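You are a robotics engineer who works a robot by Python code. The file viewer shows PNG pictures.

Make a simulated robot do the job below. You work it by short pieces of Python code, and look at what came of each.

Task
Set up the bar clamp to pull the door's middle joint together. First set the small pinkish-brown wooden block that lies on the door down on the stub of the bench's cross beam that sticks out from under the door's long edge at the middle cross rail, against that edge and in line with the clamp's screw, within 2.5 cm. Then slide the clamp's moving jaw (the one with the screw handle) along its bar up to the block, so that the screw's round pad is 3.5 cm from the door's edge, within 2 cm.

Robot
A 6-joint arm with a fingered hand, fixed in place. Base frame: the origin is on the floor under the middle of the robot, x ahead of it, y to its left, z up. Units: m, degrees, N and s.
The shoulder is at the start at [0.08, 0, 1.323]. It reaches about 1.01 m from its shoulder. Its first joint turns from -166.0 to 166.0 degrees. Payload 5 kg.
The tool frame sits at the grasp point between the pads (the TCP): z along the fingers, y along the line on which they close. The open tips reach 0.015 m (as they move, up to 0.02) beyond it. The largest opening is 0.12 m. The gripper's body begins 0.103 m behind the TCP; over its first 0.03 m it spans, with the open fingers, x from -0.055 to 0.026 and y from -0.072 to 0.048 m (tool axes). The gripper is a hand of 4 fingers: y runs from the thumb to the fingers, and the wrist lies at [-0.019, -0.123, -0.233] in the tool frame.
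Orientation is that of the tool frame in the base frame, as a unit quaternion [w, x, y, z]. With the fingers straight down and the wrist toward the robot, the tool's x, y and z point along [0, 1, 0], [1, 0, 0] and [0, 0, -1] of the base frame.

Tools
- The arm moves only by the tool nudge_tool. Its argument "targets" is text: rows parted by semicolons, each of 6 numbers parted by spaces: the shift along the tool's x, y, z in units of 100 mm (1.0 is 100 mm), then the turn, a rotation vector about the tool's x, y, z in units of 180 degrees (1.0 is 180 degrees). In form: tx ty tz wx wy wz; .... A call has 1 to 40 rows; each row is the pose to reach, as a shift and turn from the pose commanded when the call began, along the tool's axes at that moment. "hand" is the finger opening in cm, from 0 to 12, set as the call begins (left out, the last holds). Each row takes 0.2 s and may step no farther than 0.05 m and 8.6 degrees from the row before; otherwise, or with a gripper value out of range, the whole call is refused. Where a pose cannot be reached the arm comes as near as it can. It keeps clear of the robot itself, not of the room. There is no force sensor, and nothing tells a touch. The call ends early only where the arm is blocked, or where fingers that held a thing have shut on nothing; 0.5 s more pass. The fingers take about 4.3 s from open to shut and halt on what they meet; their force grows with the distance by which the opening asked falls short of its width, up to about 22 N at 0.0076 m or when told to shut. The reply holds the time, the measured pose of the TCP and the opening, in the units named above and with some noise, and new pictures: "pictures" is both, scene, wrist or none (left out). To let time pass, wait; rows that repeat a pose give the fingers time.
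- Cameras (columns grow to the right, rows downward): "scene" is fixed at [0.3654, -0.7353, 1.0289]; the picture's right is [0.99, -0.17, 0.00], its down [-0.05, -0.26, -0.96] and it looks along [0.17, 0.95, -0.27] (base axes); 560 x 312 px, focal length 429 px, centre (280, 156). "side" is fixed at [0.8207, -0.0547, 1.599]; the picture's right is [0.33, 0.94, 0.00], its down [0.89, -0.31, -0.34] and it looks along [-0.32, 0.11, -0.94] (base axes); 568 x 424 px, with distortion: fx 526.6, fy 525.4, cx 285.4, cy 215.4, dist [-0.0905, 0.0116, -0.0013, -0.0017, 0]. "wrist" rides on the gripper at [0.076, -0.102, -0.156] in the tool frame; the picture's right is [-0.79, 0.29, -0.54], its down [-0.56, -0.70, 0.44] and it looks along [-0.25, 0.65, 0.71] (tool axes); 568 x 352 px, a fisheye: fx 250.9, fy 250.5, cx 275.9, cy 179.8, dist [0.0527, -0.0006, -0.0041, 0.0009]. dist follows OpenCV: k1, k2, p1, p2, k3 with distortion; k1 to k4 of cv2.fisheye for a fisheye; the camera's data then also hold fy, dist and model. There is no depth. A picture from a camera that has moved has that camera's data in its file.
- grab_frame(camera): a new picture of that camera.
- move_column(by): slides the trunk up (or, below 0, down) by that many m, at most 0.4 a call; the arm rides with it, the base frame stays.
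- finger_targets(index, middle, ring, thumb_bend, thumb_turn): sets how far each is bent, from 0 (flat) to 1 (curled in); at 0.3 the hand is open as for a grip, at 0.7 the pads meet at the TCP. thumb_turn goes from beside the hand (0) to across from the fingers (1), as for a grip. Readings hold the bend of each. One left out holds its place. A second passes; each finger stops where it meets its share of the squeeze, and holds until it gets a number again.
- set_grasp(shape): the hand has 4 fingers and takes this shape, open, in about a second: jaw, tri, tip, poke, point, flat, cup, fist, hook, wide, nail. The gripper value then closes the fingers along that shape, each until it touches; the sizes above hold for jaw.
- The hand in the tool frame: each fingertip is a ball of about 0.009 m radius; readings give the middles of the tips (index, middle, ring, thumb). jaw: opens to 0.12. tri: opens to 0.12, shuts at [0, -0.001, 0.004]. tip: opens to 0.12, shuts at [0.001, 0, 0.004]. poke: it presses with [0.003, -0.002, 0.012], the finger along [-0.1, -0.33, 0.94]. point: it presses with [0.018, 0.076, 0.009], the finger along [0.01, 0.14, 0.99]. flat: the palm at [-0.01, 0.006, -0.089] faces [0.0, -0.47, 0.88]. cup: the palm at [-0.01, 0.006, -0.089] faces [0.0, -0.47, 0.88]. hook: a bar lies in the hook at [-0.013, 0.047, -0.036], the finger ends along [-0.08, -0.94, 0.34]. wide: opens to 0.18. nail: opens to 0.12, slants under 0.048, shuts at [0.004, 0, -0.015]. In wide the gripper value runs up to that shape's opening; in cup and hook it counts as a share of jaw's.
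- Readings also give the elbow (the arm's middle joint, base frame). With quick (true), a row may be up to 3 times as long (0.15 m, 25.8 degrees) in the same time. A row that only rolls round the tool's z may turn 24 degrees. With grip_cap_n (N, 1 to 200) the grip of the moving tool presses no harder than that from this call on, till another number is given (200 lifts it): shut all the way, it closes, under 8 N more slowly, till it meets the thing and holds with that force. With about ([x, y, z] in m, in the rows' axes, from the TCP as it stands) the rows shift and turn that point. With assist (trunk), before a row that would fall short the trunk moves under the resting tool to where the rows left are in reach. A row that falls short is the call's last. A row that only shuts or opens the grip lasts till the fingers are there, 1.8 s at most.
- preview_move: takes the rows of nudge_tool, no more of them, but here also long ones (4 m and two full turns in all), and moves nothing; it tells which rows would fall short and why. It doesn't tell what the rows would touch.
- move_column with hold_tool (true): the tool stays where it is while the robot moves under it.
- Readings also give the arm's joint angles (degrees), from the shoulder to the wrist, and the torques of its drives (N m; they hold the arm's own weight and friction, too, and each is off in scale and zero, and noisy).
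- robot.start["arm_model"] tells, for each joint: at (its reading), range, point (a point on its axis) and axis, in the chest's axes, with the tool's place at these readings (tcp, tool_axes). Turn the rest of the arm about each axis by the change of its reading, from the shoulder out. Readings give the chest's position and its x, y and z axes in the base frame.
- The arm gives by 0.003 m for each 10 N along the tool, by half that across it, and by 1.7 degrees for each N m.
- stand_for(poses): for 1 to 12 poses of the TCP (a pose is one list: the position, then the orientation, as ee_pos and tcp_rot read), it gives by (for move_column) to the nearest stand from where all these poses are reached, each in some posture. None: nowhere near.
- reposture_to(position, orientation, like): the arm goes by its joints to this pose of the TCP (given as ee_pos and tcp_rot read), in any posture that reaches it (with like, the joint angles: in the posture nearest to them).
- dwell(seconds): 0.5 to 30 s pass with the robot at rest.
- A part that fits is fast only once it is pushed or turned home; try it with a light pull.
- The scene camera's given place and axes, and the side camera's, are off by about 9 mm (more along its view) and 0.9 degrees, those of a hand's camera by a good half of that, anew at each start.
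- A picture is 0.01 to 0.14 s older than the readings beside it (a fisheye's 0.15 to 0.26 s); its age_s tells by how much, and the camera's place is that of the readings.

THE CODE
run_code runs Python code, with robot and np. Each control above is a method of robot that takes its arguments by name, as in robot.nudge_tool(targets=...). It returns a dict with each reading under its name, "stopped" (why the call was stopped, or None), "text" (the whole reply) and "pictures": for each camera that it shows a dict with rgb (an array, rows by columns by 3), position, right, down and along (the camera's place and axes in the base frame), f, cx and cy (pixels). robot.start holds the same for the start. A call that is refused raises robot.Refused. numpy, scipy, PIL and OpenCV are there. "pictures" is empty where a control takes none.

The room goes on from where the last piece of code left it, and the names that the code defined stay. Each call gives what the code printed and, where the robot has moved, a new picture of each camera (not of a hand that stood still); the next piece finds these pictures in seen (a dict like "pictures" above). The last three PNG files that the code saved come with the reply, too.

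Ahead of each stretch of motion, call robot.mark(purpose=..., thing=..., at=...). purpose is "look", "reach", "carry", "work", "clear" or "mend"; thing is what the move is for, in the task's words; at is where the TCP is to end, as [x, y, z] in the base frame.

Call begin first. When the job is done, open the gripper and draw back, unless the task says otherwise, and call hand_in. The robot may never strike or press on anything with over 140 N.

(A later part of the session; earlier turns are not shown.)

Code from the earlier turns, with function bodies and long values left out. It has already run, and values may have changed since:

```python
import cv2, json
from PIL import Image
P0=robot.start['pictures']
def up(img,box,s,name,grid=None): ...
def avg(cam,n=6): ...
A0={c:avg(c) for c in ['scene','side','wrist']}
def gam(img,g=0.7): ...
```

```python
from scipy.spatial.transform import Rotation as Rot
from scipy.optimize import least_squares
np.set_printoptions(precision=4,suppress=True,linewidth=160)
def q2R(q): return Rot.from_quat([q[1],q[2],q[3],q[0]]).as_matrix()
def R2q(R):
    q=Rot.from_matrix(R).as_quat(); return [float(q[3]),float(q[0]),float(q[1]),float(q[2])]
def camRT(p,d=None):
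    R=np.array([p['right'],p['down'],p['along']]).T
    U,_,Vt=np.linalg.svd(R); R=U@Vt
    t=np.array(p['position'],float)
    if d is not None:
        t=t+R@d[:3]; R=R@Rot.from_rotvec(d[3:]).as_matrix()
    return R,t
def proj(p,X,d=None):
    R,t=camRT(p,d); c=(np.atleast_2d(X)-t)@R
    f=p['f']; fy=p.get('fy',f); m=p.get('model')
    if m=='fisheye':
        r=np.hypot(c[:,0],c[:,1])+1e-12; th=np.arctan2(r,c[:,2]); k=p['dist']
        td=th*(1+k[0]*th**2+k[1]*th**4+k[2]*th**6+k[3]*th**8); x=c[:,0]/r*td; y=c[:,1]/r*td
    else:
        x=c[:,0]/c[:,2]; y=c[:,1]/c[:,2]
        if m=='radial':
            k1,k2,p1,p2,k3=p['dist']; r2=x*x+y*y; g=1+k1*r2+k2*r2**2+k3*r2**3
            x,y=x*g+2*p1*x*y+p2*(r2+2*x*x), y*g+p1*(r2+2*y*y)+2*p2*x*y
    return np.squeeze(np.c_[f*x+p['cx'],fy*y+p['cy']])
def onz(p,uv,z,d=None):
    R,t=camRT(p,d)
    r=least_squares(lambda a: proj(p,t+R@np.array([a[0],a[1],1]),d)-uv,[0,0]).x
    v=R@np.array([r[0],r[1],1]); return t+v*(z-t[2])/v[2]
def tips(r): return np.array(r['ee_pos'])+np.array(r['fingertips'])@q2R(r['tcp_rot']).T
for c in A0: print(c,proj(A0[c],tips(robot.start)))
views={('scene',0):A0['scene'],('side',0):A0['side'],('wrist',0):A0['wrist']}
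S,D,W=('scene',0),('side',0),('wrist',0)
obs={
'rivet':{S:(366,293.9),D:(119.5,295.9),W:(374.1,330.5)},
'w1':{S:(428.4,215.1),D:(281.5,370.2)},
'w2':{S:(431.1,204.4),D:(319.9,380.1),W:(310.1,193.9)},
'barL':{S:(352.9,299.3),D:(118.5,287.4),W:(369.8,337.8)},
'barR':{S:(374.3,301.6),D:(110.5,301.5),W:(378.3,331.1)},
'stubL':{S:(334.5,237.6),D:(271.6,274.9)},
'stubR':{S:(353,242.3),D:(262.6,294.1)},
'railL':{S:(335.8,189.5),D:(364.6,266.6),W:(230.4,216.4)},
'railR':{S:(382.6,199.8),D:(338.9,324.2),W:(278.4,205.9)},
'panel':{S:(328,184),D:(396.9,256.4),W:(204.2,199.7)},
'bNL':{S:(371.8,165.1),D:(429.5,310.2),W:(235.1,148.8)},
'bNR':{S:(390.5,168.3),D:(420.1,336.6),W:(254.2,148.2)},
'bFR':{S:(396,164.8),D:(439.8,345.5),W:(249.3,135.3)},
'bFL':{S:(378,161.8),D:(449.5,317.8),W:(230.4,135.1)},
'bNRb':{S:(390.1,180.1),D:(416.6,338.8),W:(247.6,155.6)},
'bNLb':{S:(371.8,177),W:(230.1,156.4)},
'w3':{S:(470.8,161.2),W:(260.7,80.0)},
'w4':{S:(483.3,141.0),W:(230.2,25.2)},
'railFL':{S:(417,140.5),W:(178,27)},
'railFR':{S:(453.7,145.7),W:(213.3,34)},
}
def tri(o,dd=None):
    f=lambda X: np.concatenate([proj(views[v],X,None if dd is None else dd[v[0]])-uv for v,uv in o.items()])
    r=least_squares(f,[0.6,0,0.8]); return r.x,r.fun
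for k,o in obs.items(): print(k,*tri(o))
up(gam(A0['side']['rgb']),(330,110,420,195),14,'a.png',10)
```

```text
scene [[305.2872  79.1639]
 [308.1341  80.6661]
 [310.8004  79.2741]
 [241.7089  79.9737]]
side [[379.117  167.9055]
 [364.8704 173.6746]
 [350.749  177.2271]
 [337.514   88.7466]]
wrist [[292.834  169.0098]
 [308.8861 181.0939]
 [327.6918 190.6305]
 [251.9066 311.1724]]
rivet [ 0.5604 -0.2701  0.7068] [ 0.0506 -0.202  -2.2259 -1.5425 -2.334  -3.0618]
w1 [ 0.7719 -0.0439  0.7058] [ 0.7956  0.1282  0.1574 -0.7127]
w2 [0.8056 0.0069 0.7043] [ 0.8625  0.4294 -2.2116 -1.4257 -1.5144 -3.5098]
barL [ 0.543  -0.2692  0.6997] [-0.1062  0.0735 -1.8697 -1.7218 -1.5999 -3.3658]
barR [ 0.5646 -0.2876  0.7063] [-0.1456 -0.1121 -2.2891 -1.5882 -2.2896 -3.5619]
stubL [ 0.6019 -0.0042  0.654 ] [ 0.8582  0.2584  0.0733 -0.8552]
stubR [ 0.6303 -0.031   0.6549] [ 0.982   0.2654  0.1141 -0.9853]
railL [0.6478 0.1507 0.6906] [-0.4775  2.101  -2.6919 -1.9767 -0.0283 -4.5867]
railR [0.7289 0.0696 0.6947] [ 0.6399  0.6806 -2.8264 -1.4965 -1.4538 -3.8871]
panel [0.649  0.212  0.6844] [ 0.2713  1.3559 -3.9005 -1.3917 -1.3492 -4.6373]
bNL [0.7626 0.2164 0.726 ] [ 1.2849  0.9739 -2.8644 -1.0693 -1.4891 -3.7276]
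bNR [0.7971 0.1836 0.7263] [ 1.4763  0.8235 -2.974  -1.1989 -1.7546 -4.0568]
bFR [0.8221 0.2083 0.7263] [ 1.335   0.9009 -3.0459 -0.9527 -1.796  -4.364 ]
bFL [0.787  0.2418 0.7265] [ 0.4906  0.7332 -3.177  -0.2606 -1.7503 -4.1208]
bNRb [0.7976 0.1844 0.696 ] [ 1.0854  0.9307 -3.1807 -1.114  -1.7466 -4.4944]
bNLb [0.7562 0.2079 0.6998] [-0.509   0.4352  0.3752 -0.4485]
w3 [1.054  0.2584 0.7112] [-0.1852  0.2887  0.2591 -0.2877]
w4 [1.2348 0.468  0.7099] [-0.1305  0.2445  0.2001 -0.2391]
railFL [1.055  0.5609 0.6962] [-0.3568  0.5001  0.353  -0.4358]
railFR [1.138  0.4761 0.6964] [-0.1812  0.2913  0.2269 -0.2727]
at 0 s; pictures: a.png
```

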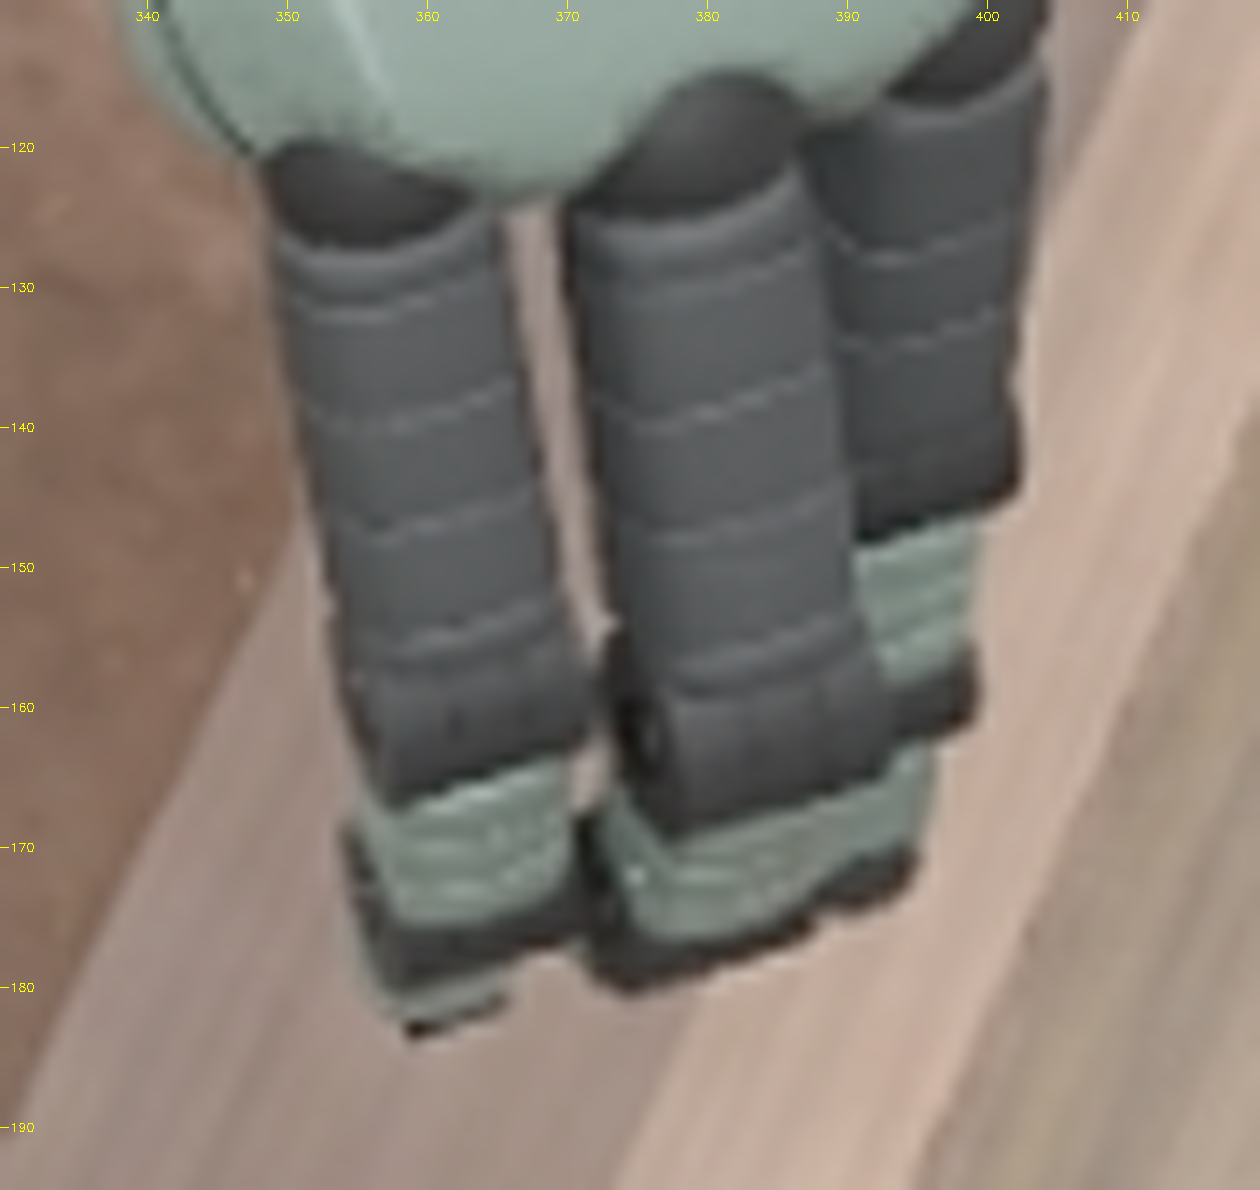

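```python
T0=tips(robot.start)
known=[(S,T0[3],(239.1,79.5),0.7),(S,T0[2],(308.2,79),0.7),(S,T0[0],(302.8,79),1.0),
       (D,T0[2],(360.5,175.3),1.5),
       (W,T0[0],(283,173.5),1.2),(W,T0[1],(300.3,186.3),1.2),(W,T0[3],(237,319.5),2)]
levels=[['railL','railR','railFL','railFR'],['bNL','bNR','bFR','bFL'],['stubL','stubR']]
def BA(verbose=True):
    names=list(obs); X0=np.array([tri(obs[k])[0] for k in names])
    cams=['scene','side','wrist']
    sig={'scene':np.r_[.005,.005,.009,[np.radians(.55)]*3],'side':np.r_[.005,.005,.009,[np.radians(.55)]*3],'wrist':np.r_[.0035,.0035,.005,[np.radians(.4)]*3]}
    def un(x): return {c:x[6*i:6*i+6] for i,c in enumerate(cams)}, dict(zip(names,x[18:].reshape(-1,3)))
    def f(x):
        dd,X=un(x); r=[dd[c]/sig[c] for c in cams]
        for k in names:
            for v,uv in obs[k].items(): r.append((proj(views[v],X[k],dd[v[0]])-uv)/0.6)
        for v,P,uv,s in known: r.append((proj(views[v],P,dd[v[0]])-uv)/s)
        for L in levels:
            z=np.array([X[k][2] for k in L]); r.append((z-z.mean())/0.0007)
        return np.concatenate(r)
    r=least_squares(f,np.r_[np.zeros(18),X0.ravel()],loss='soft_l1',x_scale=0.01)
    dd,X=un(r.x)
    if verbose:
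        for c in cams: print(c,dd[c][:3],np.degrees(dd[c][3:]))
        for k in names: print(k,X[k],np.round(np.concatenate([proj(views[v],X[k],dd[v[0]])-uv for v,uv in obs[k].items()]),1))
        for v,P,uv,s in known: print(v,proj(views[v],P,dd[v[0]])-uv)
    return dd,X
dd,X=BA()
```

```text
scene [ 0.0022 -0.0001 -0.0036] [-0.0831  0.2368 -0.2524]
side [-0.0024  0.0013  0.0014] [-0.0342 -0.7968  0.0988]
wrist [ 0.0097 -0.0043  0.0054] [ 0.0288 -0.0791  0.0734]
rivet [ 0.5624 -0.2815  0.712 ] [ 0.1 -0.2 -0.1  0.1 -0.4  0.4]
w1 [ 0.7698 -0.0589  0.712 ] [-0. -0. -0.  0.]
w2 [ 0.8054 -0.0048  0.7096] [ 0.1 -0.   0.2  0.   0.1  0.3]
barL [ 0.5451 -0.2807  0.7051] [-0.   0.1  0.2 -0.1  0.4 -0. ]
barR [ 0.5664 -0.2989  0.7118] [-0.  -0.1 -0.2 -0.  -0.3 -0.2]
stubL [ 0.6017 -0.0209  0.6616] [-0.1 -0.2 -0.1  0.1]
stubR [ 0.6297 -0.0472  0.6618] [ 0.   0.2  0.1 -0. ]
railL [0.6504 0.1367 0.6989] [-0.6  0.2  0.2 -0.3  3.2 -0.5]
railR [0.7299 0.0579 0.6993] [-0.1  0.3  0.2  0.1  0.   0.2]
panel [0.6511 0.1996 0.6901] [-0.4  0.3 -0.  -0.1  0.2 -0.4]
bNL [0.7623 0.2033 0.7322] [ 0.2 -0.2  0.3 -0.1  0.1  0.5]
bNR [0.7964 0.1707 0.7323] [ 0.4 -0.1 -0.  -0.2 -0.1  0. ]
bFR [0.8207 0.1948 0.7323] [ 0.1  0.  -0.2 -0.  -0.2 -0.3]
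bFL [0.7862 0.2282 0.7324] [-0.6 -0.2 -0.1  0.7 -0.2  0.1]
bNRb [0.7969 0.1711 0.7021] [-0.   0.1 -0.3 -0.  -0.1 -0.4]
bNLb [0.7639 0.2023 0.7022] [ 0.2 -0.2 -0.2  0.2]
w3 [1.061  0.2527 0.7142] [ 0.1 -0.1 -0.1  0.1]
w4 [1.2423 0.4619 0.7131] [ 0. -0. -0.  0.]
railFL [1.0632 0.555  0.6991] [-0.  0.  0. -0.]
railFR [1.146  0.4704 0.6992] [ 0.1 -0.  -0.1  0.1]
('scene', 0) [ 0.255  -0.0074]
('scene', 0) [-0.021   0.1541]
('scene', 0) [-0.0568 -0.0006]
('side', 0) [-0.5082  0.3709]
('wrist', 0) [ 0.3731 -0.0775]
('wrist', 0) [-0.1564 -0.6653]
('wrist', 0) [0.3377 0.7562]
at 0 s; pictures: none, as the robot has not moved
```

```python
def sc(X_,Y_): return (270+X_/8-.5,150+Y_/8-.5)
def sd(X_,Y_): return (90+X_/7-.5,200+Y_/7-.5)
def wr(X_,Y_): return (200+X_/8-.5,252+Y_/8-.5)
th=np.radians(45.1)
nv=np.array([np.cos(th),np.sin(th),0]); ev=np.array([np.sin(th),-np.cos(th),0]); zv=np.array([0,0,1.])
Fd=np.array([ev,nv,zv])
dF=lambda P: np.asarray(P)@Fd.T
bF=lambda p: np.asarray(p)@Fd
for k in X: print(k,dF(X[k]))
print('edge top side')
for uv in [sd(1468,375),sd(1152,1030),sd(1040,1258),(419,0.5),(348,155)]: print(dF(onz(views[D],uv,0.701,dd['side'])))
print('edge top scene')
for uv in [sc(0,362),sc(1090,655),sc(1598,783),(39,134.5)]: print(dF(onz(views[S],uv,0.701,dd['scene'])))
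print('edge bottom scene')
for uv in [sc(0,488),sc(578,650),sc(728,692),sc(1598,930)]: print(dF(onz(views[S],uv,0.6617,dd['scene'])))
ex={'pad':{S:sc(343,905),D:sd(741,403),W:wr(962,622)},
'bossback':{S:sc(228,1005),D:sd(582,332)},
'ferrule':{S:sc(128,1110),D:sd(458,281)},
'jawNR':{S:sc(1000,1020),D:sd(337,828),W:wr(1388,465)},
'jawFR':{S:sc(1065,935),D:sd(462,885),W:wr(1340,370)},
}
for k,o in ex.items():
    P,r=tri(o,dd); print(k,P,dF(P),r)
def ortho(p,d,z,e0,e1,n0,n1,res,name,g=0.7,grid=0.02):
    E,N=np.meshgrid(np.arange(e0,e1,res),np.arange(n1,n0,-res))
    P=bF(np.c_[E.ravel(),N.ravel(),np.full(E.size,z)])
    uv=proj(p,P,d).reshape(E.shape+(2,)).astype(np.float32)
    im=cv2.remap(gam(p['rgb'],g),uv[...,0],uv[...,1],cv2.INTER_CUBIC)
    for e in np.arange(np.ceil(e0/grid)*grid,e1,grid):
        x=int(round((e-e0)/res)); cv2.putText(im,'%.2f'%e,(x-15,12),0,0.4,(255,255,0),1)
        for n in np.arange(np.ceil(n0/grid)*grid,n1,grid):
            y=int(round((n1-n)/res)); cv2.circle(im,(x,y),1,(255,255,0),-1)
    for n in np.arange(np.ceil(n0/grid)*grid,n1,grid):
        y=int(round((n1-n)/res)); cv2.putText(im,'%.2f'%n,(2,y+4),0,0.4,(255,255,0),1)
    Image.fromarray(im).save(name)
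ortho(views[D],dd['side'],0.701,0.34,0.70,0.04,0.76,0.0005,'a.png')
ortho(views[D],dd['side'],0.6617,0.34,0.60,0.3,0.52,0.00025,'b.png')
```

```text
rivet [0.597  0.1976 0.712 ]
w1 [0.5868 0.5017 0.712 ]
w2 [0.5739 0.5651 0.7096]
barL [0.5843 0.1859 0.7051]
barR [0.6122 0.1881 0.7118]
stubL [0.441  0.4099 0.6616]
stubR [0.4794 0.411  0.6618]
railL [0.3642 0.556  0.6989]
railR [0.4762 0.5562 0.6993]
panel [0.3203 0.601  0.6901]
bNL [0.3965 0.682  0.7322]
bNR [0.4436 0.683  0.7323]
bFR [0.4438 0.7173 0.7323]
bFL [0.3959 0.7166 0.7324]
bNRb [0.4437 0.6838 0.7021]
bNLb [0.3983 0.6825 0.7022]
w3 [0.5732 0.9279 0.7142]
w4 [0.5539 1.2041 0.7131]
railFL [0.3613 1.1436 0.6991]
railFR [0.4797 1.1421 0.6992]
edge top side
[0.392 0.442 0.701]
[0.5715 0.4431 0.701 ]
[0.6303 0.4432 0.701 ]
[-0.2298  0.4371  0.701 ]
[0.1789 0.4437 0.701 ]
edge top scene
[0.266 0.439 0.701]
[0.5689 0.432  0.701 ]
[0.674  0.4335 0.701 ]
[-0.729   0.4486  0.701 ]
edge bottom scene
[0.2623 0.444  0.6617]
[0.4391 0.4442 0.6617]
[0.4792 0.4443 0.6617]
[0.6757 0.4471 0.6617]
pad [ 0.5285 -0.14    0.6806] [0.4732 0.2739 0.6806] [ 0.4684  0.2273  0.3653 -0.4584  0.2817  0.2842]
bossback [ 0.4969 -0.1745  0.682 ] [0.4752 0.2271 0.682 ] [ 0.2257  0.0765  0.0157 -0.2879]
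ferrule [ 0.472  -0.2023  0.6796] [0.4772 0.1899 0.6796] [ 0.0599  0.021   0.0035 -0.081 ]
jawNR [ 0.6105 -0.2595  0.7183] [0.6156 0.2471 0.7183] [-0.1588  0.0093 -0.1953  0.0097 -0.0986 -0.356 ]
jawFR [ 0.6337 -0.2343  0.7175] [0.6143 0.2814 0.7175] [-0.5495  0.2376 -0.0271  0.1921  0.4769 -0.6445]
at 0 s; pictures: a.png, b.png
```

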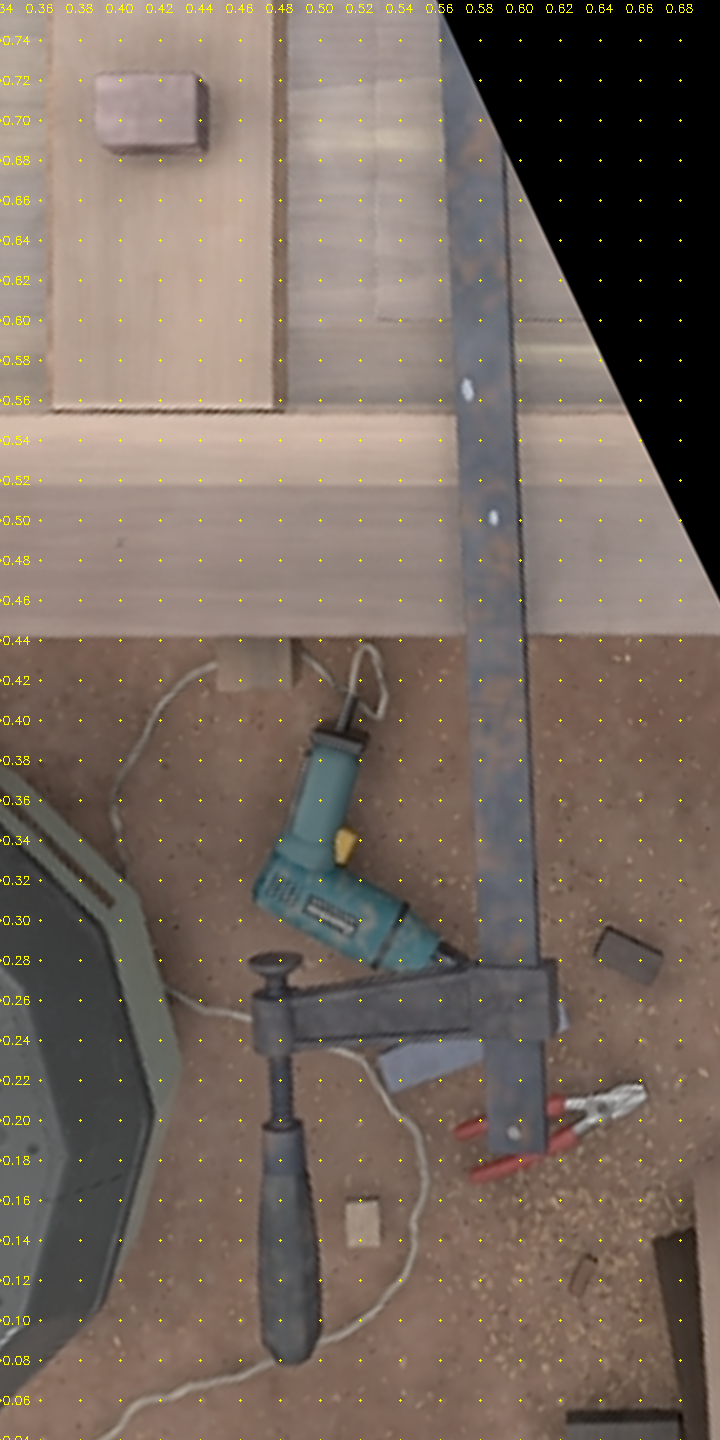

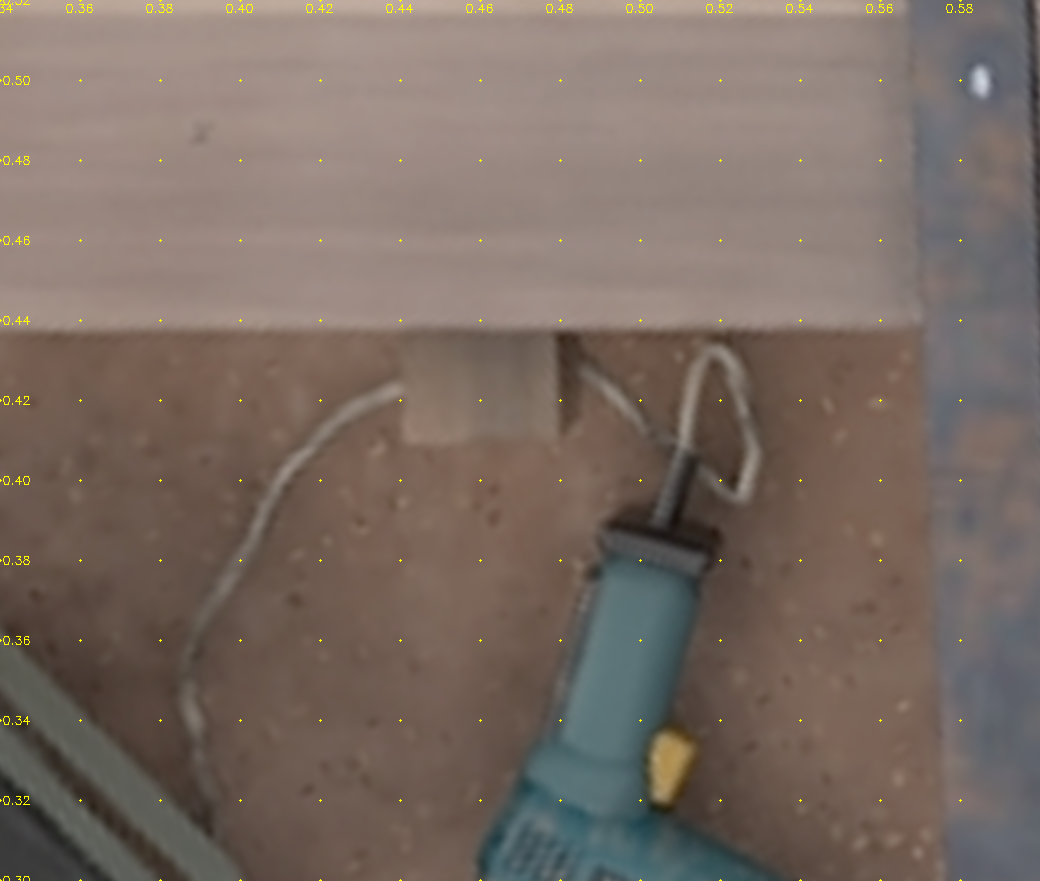

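```python
def Rtool(yaw=0,pitch=0,roll=0):
    # yaw 0: tool y along e, x along n ; pitch about tool x, roll about tool y
    R=np.array([nv,ev,-zv]).T
    return Rot.from_rotvec(zv*np.radians(yaw)).as_matrix()@R@Rot.from_rotvec([np.radians(pitch),0,0]).as_matrix()@Rot.from_rotvec([0,np.radians(roll),0]).as_matrix()
def pose(p,R): return [float(a) for a in bF(p)]+R2q(R)
ps=[pose([0.42,0.70,0.78],Rtool()),pose([0.42,0.70,0.722],Rtool()),pose([0.463,0.425,0.76],Rtool()),pose([0.463,0.425,0.684],Rtool()),
    pose([0.545,0.255,0.76],Rtool(92)),pose([0.545,0.255,0.70],Rtool(92)),pose([0.54,0.39,0.70],Rtool(92))]
for p in ps: print(np.round(p,3), robot.stand_for(poses=[p])['text'])
print(robot.stand_for(poses=ps)['text'])
am=robot.start['arm_model']
def fk(q):
    R=np.eye(3); t=np.zeros(3); pts=[]
    for i in range(7):
        a=np.array(am['axis'][i]); p=np.array(am['point'][i]); pts.append(R@p+t)
        if np.linalg.norm(a)<.5: continue
        Ri=Rot.from_rotvec(a/np.linalg.norm(a)*np.radians(q[i]-am['at'][i])).as_matrix()
        t=t+R@(p-Ri@p); R=R@Ri
    return R@np.array(am['tcp'])+t, R@np.array(am['tool_axes']).T, np.array(pts)
def ik(P,R,cz,q0):
    idx=[0,1,3,4,5,6]; rg=np.array(am['range'])[idx]
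    def full(x): q=np.zeros(7); q[idx]=x; return q
    def f(x):
        p,Rr,_=fk(full(x)); return np.r_[p+[0.0012,0.0004,cz]-P,0.3*Rot.from_matrix(Rr@R.T).as_rotvec()]
    r=least_squares(f,np.array(q0)[idx],bounds=(rg[:,0],rg[:,1])); return full(r.x),np.linalg.norm(r.fun)
for dz in [0,-0.05,-0.1,-0.15,-0.2]:
    q=am['at']; print(dz)
    for p in [list(robot.start['ee_pos'])+list(robot.start['tcp_rot'])]+ps:
        q,er=ik(np.array(p[:3]),q2R(p[3:]),1.3227+dz,q); print('  ',np.round(q),round(er,4),dF(fk(q)[2][3]+[0,0,1.3227+dz]))
```

```text
[0.792 0.199 0.78  0.    0.924 0.383 0.   ] by: -0.3
[0.792 0.199 0.722 0.    0.924 0.383 0.   ] by: -0.3
[ 0.628 -0.026  0.76   0.     0.924  0.383  0.   ] by: 0.0
[ 0.628 -0.026  0.684  0.     0.924  0.383  0.   ] by: 0.0
[ 0.566 -0.204  0.76   0.     0.366  0.931  0.   ] by: -0.1
[ 0.566 -0.204  0.7    0.     0.366  0.931  0.   ] by: -0.1
[ 0.658 -0.105  0.7    0.     0.366  0.931  0.   ] by: -0.2
by: None
0
   [ -25.   10.    0.  135.  -15. -109.   15.] 0.0 [0.0938 0.156  0.9279]
   [-24.  49.   0.  35. -36. -73.  76.] 0.0 [0.1764 0.3675 1.0859]
   [-24.  56.   0.  12. -41. -59.  88.] 0.0092 [0.1859 0.3898 1.1243]
   [ -9.  57.   0.   2. -41. -63.  77.] 0.1605 [0.2689 0.3523 1.1367]
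   [ -9.  50.   0.   2. -47. -53.  86.] 0.125 [0.2547 0.3308 1.0931]
   [  38.   58.    0.    2. -139.   76.   77.] 0.1042 [0.4198 0.1027 1.1405]
   [  38.   53.    0.    2. -137.   70.   73.] 0.079 [0.404  0.1008 1.1114]
   [  23.   55.    0.    2. -135.   60.   84.] 0.0605 [0.3871 0.187  1.1202]
-0.05
   [ -25.   14.    0.  138.  -16. -115.   13.] 0.012 [0.1049 0.1861 0.8879]
   [-24.  47.   0.  47. -35. -81.  70.] 0.0 [0.1737 0.3604 1.0255]
   [-24.  50.   0.  32. -36. -71.  78.] 0.0 [0.1774 0.3702 1.04  ]
   [ -6.  12.   0. 103. -28. -90.  45.] 0.0 [0.1351 0.153  0.8832]
   [ -6.  10.   0.  93. -28. -79.  50.] 0.0 [0.1251 0.1406 0.8785]
   [  37.   22.    0.   89.   38. -103.  -72.] 0.0 [0.2402 0.0835 0.9083]
   [ 37.  20.   0.  81.  37. -95. -78.] 0.0 [0.2309 0.0821 0.9037]
   [ 22.  25.   0.  74.  34. -85. -68.] 0.0 [0.2474 0.1356 0.9198]
-0.1
   [ -25.   17.    0.  140.  -17. -115.   11.] 0.0433 [0.1091 0.1999 0.8434]
   [-24.  48.   0.  55. -34. -88.  66.] 0.0 [0.1742 0.3619 0.9776]
   [-24.  47.   0.  45. -35. -80.  71.] 0.0 [0.1738 0.3608 0.9761]
   [ -6.  15.   0. 108. -28. -97.  41.] 0.0 [0.1467 0.1672 0.8395]
   [ -6.  11.   0. 100. -28. -86.  47.] 0.0 [0.1307 0.1475 0.831 ]
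   [  37.   24.    0.   95.   39. -109.  -67.] 0.0 [0.254  0.0855 0.8657]
   [  37.   21.    0.   88.   38. -102.  -73.] 0.0 [0.2381 0.0832 0.8572]
   [ 22.  26.   0.  81.  34. -91. -64.] 0.0 [0.2521 0.1376 0.8728]
-0.15
   [ -26.   19.    0.  142.  -19. -115.   10.] 0.0738 [0.1131 0.2178 0.8013]
   [-24.  49.   0.  60. -34. -93.  62.] 0.0 [0.1767 0.3682 0.9369]
   [-24.  48.   0.  54. -34. -87.  66.] 0.0 [0.174  0.3613 0.9268]
   [  -6.   19.    0.  112.  -29. -104.   37.] 0.0 [0.1617 0.1856 0.7992]
   [ -6.  13.   0. 106. -28. -93.  43.] 0.0 [0.1402 0.1592 0.7859]
   [  37.   27.    0.   99.   41. -114.  -62.] 0.0 [0.2723 0.0882 0.8267]
   [  37.   23.    0.   94.   39. -108.  -68.] 0.0 [0.2508 0.085  0.814 ]
   [ 22.  27.   0.  87.  35. -98. -60.] 0.0 [0.262  0.1417 0.8295]
-0.2
   [ -27.   23.    0.  143.  -22. -115.    8.] 0.1032 [0.116  0.2412 0.7628]
   [-24.  52.   0.  64. -35. -99.  58.] 0.0 [0.1803 0.3775 0.9018]
   [-24.  49.   0.  59. -34. -93.  62.] 0.0 [0.1762 0.3669 0.885 ]
   [  -6.   23.    0.  116.  -30. -110.   33.] 0.0 [0.1796 0.2077 0.7633]
   [  -6.   17.    0.  110.  -28. -100.   39.] 0.0 [0.1535 0.1755 0.7437]
   [  37.   29.    0.  102.   43. -115.  -58.] 0.0226 [0.2848 0.0897 0.785 ]
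   [  37.   26.    0.   98.   41. -113.  -63.] 0.0 [0.2683 0.0876 0.7742]
   [  22.   30.    0.   91.   35. -103.  -55.] 0.0 [0.2761 0.1476 0.7899]
at 0 s; pictures: scene, wrist, side
```

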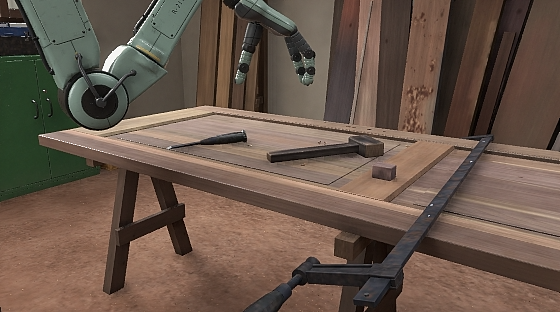

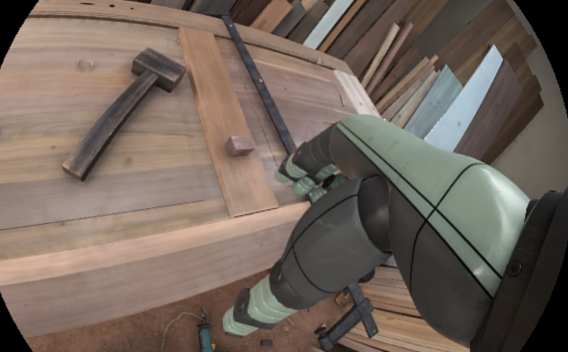

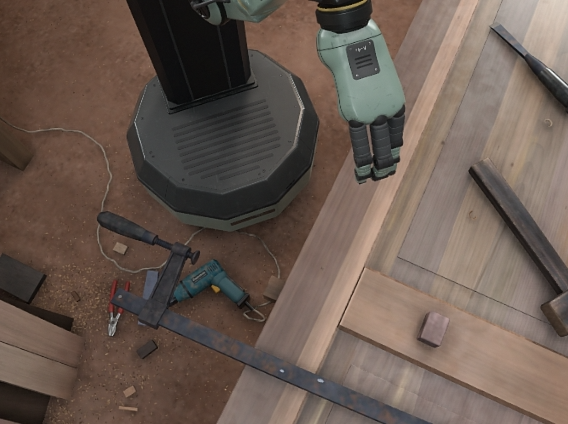

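```python
from scipy.spatial.transform import Slerp
from scipy.interpolate import BSpline
cur={'P':np.array([0.5094,0.1599,0.9478]),'R':np.array([[0,1,0],[1,0,0],[0,0,-1.]]).T}
def rows(poses,c=None):
    c=c or cur; out=[]
    for P,R in poses:
        t=c['R'].T@(P-c['P'])*10; w=Rot.from_matrix(c['R'].T@R).as_rotvec()/np.pi
        out.append(' '.join('%.5f'%a for a in np.r_[t,w]))
    return '; '.join(out)
def path(ctrl,R1,step=0.03,astep=6.5,rspan=(0,1),c=None,nmin=2):
    # smooth spline through control polygon (door frame), eased in and out
    c=c or cur
    C=np.array([c['P']]+[bF(p) for p in ctrl]); k=min(2,len(C)-1)
    kn=np.r_[[0]*k,np.linspace(0,1,len(C)-k+1),[1]*k]
    Q=BSpline(kn,C,k)(np.linspace(0,1,500)); s=np.r_[0,np.cumsum(np.linalg.norm(np.diff(Q,axis=0),axis=1))]
    sl=Slerp([0,1],Rot.from_matrix([c['R'],R1]))
    for n in range(nmin,41):
        u=np.arange(0,n+1)/n; u=0.25*u+0.75*(3*u**2-2*u**3)
        P=np.array([np.interp(u*s[-1],s,Q[:,i]) for i in range(3)]).T
        Rs=sl(np.clip((u-rspan[0])/(rspan[1]-rspan[0]),0,1))
        if np.linalg.norm(np.diff(P,axis=0),axis=1).max()<=step and np.degrees((Rs[1:]*Rs[:-1].inv()).magnitude()).max()<=astep: break
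    return [(P[i],Rs[i].as_matrix()) for i in range(1,n+1)]
def show(r):
    print('stopped',r['stopped'],'t',r['clock'],'tcp door',dF(r['ee_pos']),'cmd',dF(cur['P']),'rot err',np.degrees(Rot.from_matrix(cur['R'].T@q2R(r['tcp_rot'])).as_rotvec()),'w',r['gripper_width'])
    print(' q',r['joint angles'],'tq',r['joint torques'],'bend',r['bend'],'chest',r['chest position']); print(' tips tool',r['fingertips']); print(' tips door',dF(tips(r)).round(4).tolist())
def go(poses,**kw):
    r=robot.nudge_tool(targets=rows(poses),**kw)
    cur['P'],cur['R']=poses[-1][0].copy(),poses[-1][1].copy()
    show(r); return r
c2={'P':cur['P']-[0,0,0.1],'R':cur['R']}
pl=[(np.array(p[:3]),q2R(p[3:])) for p in ps]
pl=[pl[0],pl[1],pl[0],pl[2],pl[3],pl[2],pl[4],pl[5],pl[6]]
print(robot.preview_move(targets=rows(pl,c2))['text'])
```

```text
every row is in reach
fingertips at the last pose, as now bent (base frame): [[0.698, -0.05, 0.796], [0.715, -0.064, 0.795], [0.731, -0.079, 0.8], [0.611, -0.155, 0.798]]
at 0 s; pictures: scene, wrist, side
```

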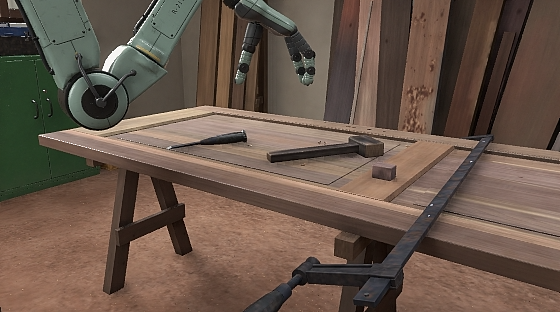

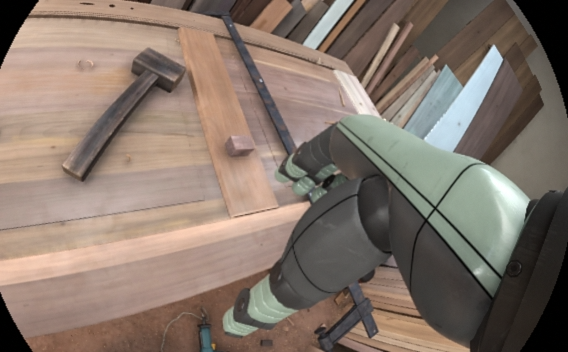

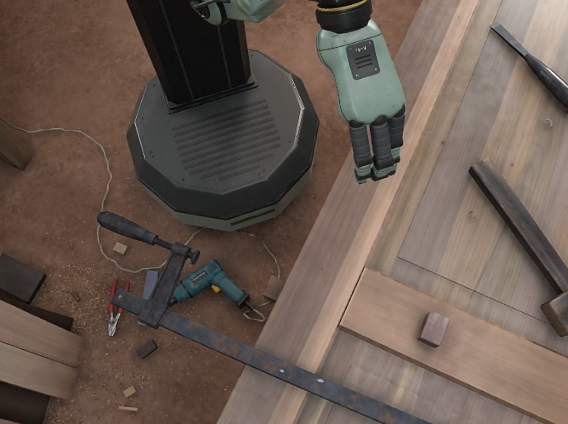

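```python
robot.mark(purpose='reach',thing='small pinkish-brown wooden block',at=[float(a) for a in bF([0.42,0.699,0.723])])
r=robot.move_column(by=-0.10); cur['P']=cur['P']+[0,0,-0.10]; show(r)
r=robot.set_grasp(shape='tip'); show(r)
```

```text
stopped None t 1.8 tcp door [0.2477 0.4729 0.8496] cmd [0.248  0.4728 0.8478] rot err [ 0.081 -0.081  0.   ] w 0.1197
 q [-24.6, 9.8, 0.0, 134.5, -15.4, -109.1, 15.0] tq [-0.07, 12.63, -0.92, 6.41, -0.19, 1.37, 0.14] bend [0.3, 0.3, 0.3, 0.3, 0.97] chest [0.0, 0.0003, 1.2232]
 tips tool [[0.0078, 0.068, 0.004], [-0.0137, 0.0691, 0.0052], [-0.0353, 0.0694, 0.0004], [-0.0009, -0.07, 0.0028]]
 tips door [[0.2904, 0.5264, 0.8455], [0.3064, 0.512, 0.8443], [0.3218, 0.4969, 0.8492], [0.1988, 0.4229, 0.8469]]
stopped None t 2.7 tcp door [0.2477 0.4728 0.8491] cmd [0.248  0.4728 0.8478] rot err [ 0.081 -0.081  0.   ] w 0.1158
 q [-24.7, 9.7, 0.0, 134.4, -15.4, -109.1, 15.0] tq [0.12, 13.45, -0.72, 7.25, -0.23, 1.29, 0.1] bend [0.32, 0.92, 0.92, 0.3, 0.97] chest [0.0002, 0.0003, 1.2232]
 tips tool [[0.0014, 0.0628, 0.0047], [-0.0113, -0.0041, -0.0542], [-0.0331, -0.0088, -0.0581], [-0.0009, -0.07, 0.0028]]
 tips door [[0.2912, 0.5181, 0.8443], [0.2527, 0.462, 0.9033], [0.2648, 0.4433, 0.9073], [0.1987, 0.4228, 0.8464]]
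at 3 s; pictures: scene, wrist, side
```

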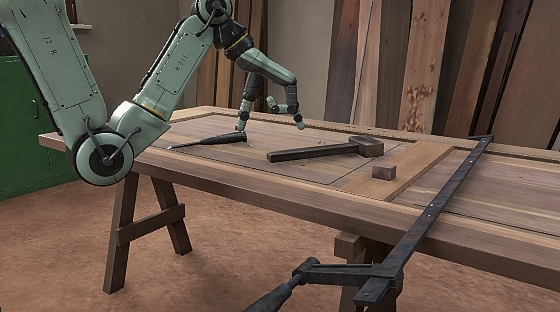

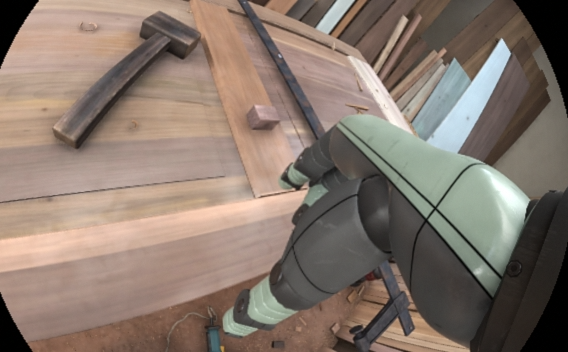

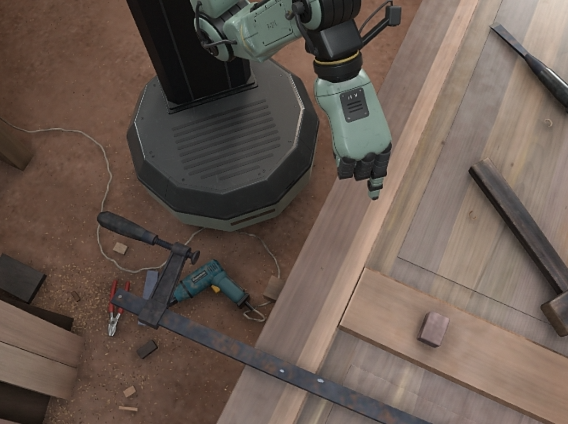

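```python
A1={c:avg(c,4) for c in ['scene','side','wrist']}; r1=r
cur['P']=np.array([0.5093,0.1598,0.8485])
pp=path([[0.40,0.675,0.83],[0.42,0.6995,0.765]],Rtool(0.5),step=0.04)
print(len(pp))
r=go(pp,hand=7.5); r2=r
A2={c:avg(c,4) for c in ['scene','side','wrist']}
def mark(p,d,pts,box,s,name,g=0.8):
    x0,y0,x1,y1=box
    up(gam(p['rgb'],g),box,s,name,10); im=np.array(Image.open(name))
    for uv in np.atleast_2d(proj(p,np.array(pts),d)):
        cv2.circle(im,(int((uv[0]-x0+.5)*s),int((uv[1]-y0+.5)*s)),3,(255,0,0),-1)
    Image.fromarray(im).save(name)
pts=[X[k] for k in ['bNL','bNR','bFR','bFL','bNRb','bNLb']]+list(tips(r)[[0,3]])
mark(A2['scene'],dd['scene'],pts,(330,110,440,200),11,'a.png')
mark(A2['side'],dd['side'],pts,(380,260,510,400),8,'b.png')
mark(A2['wrist'],dd['wrist'],pts,(170,160,340,320),7,'c.png')
```

```text
11
stopped None t 5.4 tcp door [0.4189 0.7025 0.7632] cmd [0.42   0.6995 0.765 ] rot err [-0.1056 -0.0444  0.2105] w 0.0744
 q [-24.2, 47.7, 0.0, 52.0, -34.3, -85.3, 67.2] tq [0.33, 29.07, -0.72, 9.32, -1.15, 0.43, -0.03] bend [0.45, 0.93, 0.95, 0.45, 1.0] chest [0.0004, 0.0006, 1.2232]
 tips tool [[-0.0003, 0.0459, 0.0049], [-0.0126, -0.0029, -0.0546], [-0.0333, -0.0074, -0.0652], [0.0003, -0.0481, 0.0038]]
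 tips door [[0.4648, 0.7024, 0.7584], [0.416, 0.6899, 0.8178], [0.4116, 0.6692, 0.8284], [0.3708, 0.7025, 0.7593]]
at 5 s; pictures: scene, wrist, side, a.png, b.png, c.png
```

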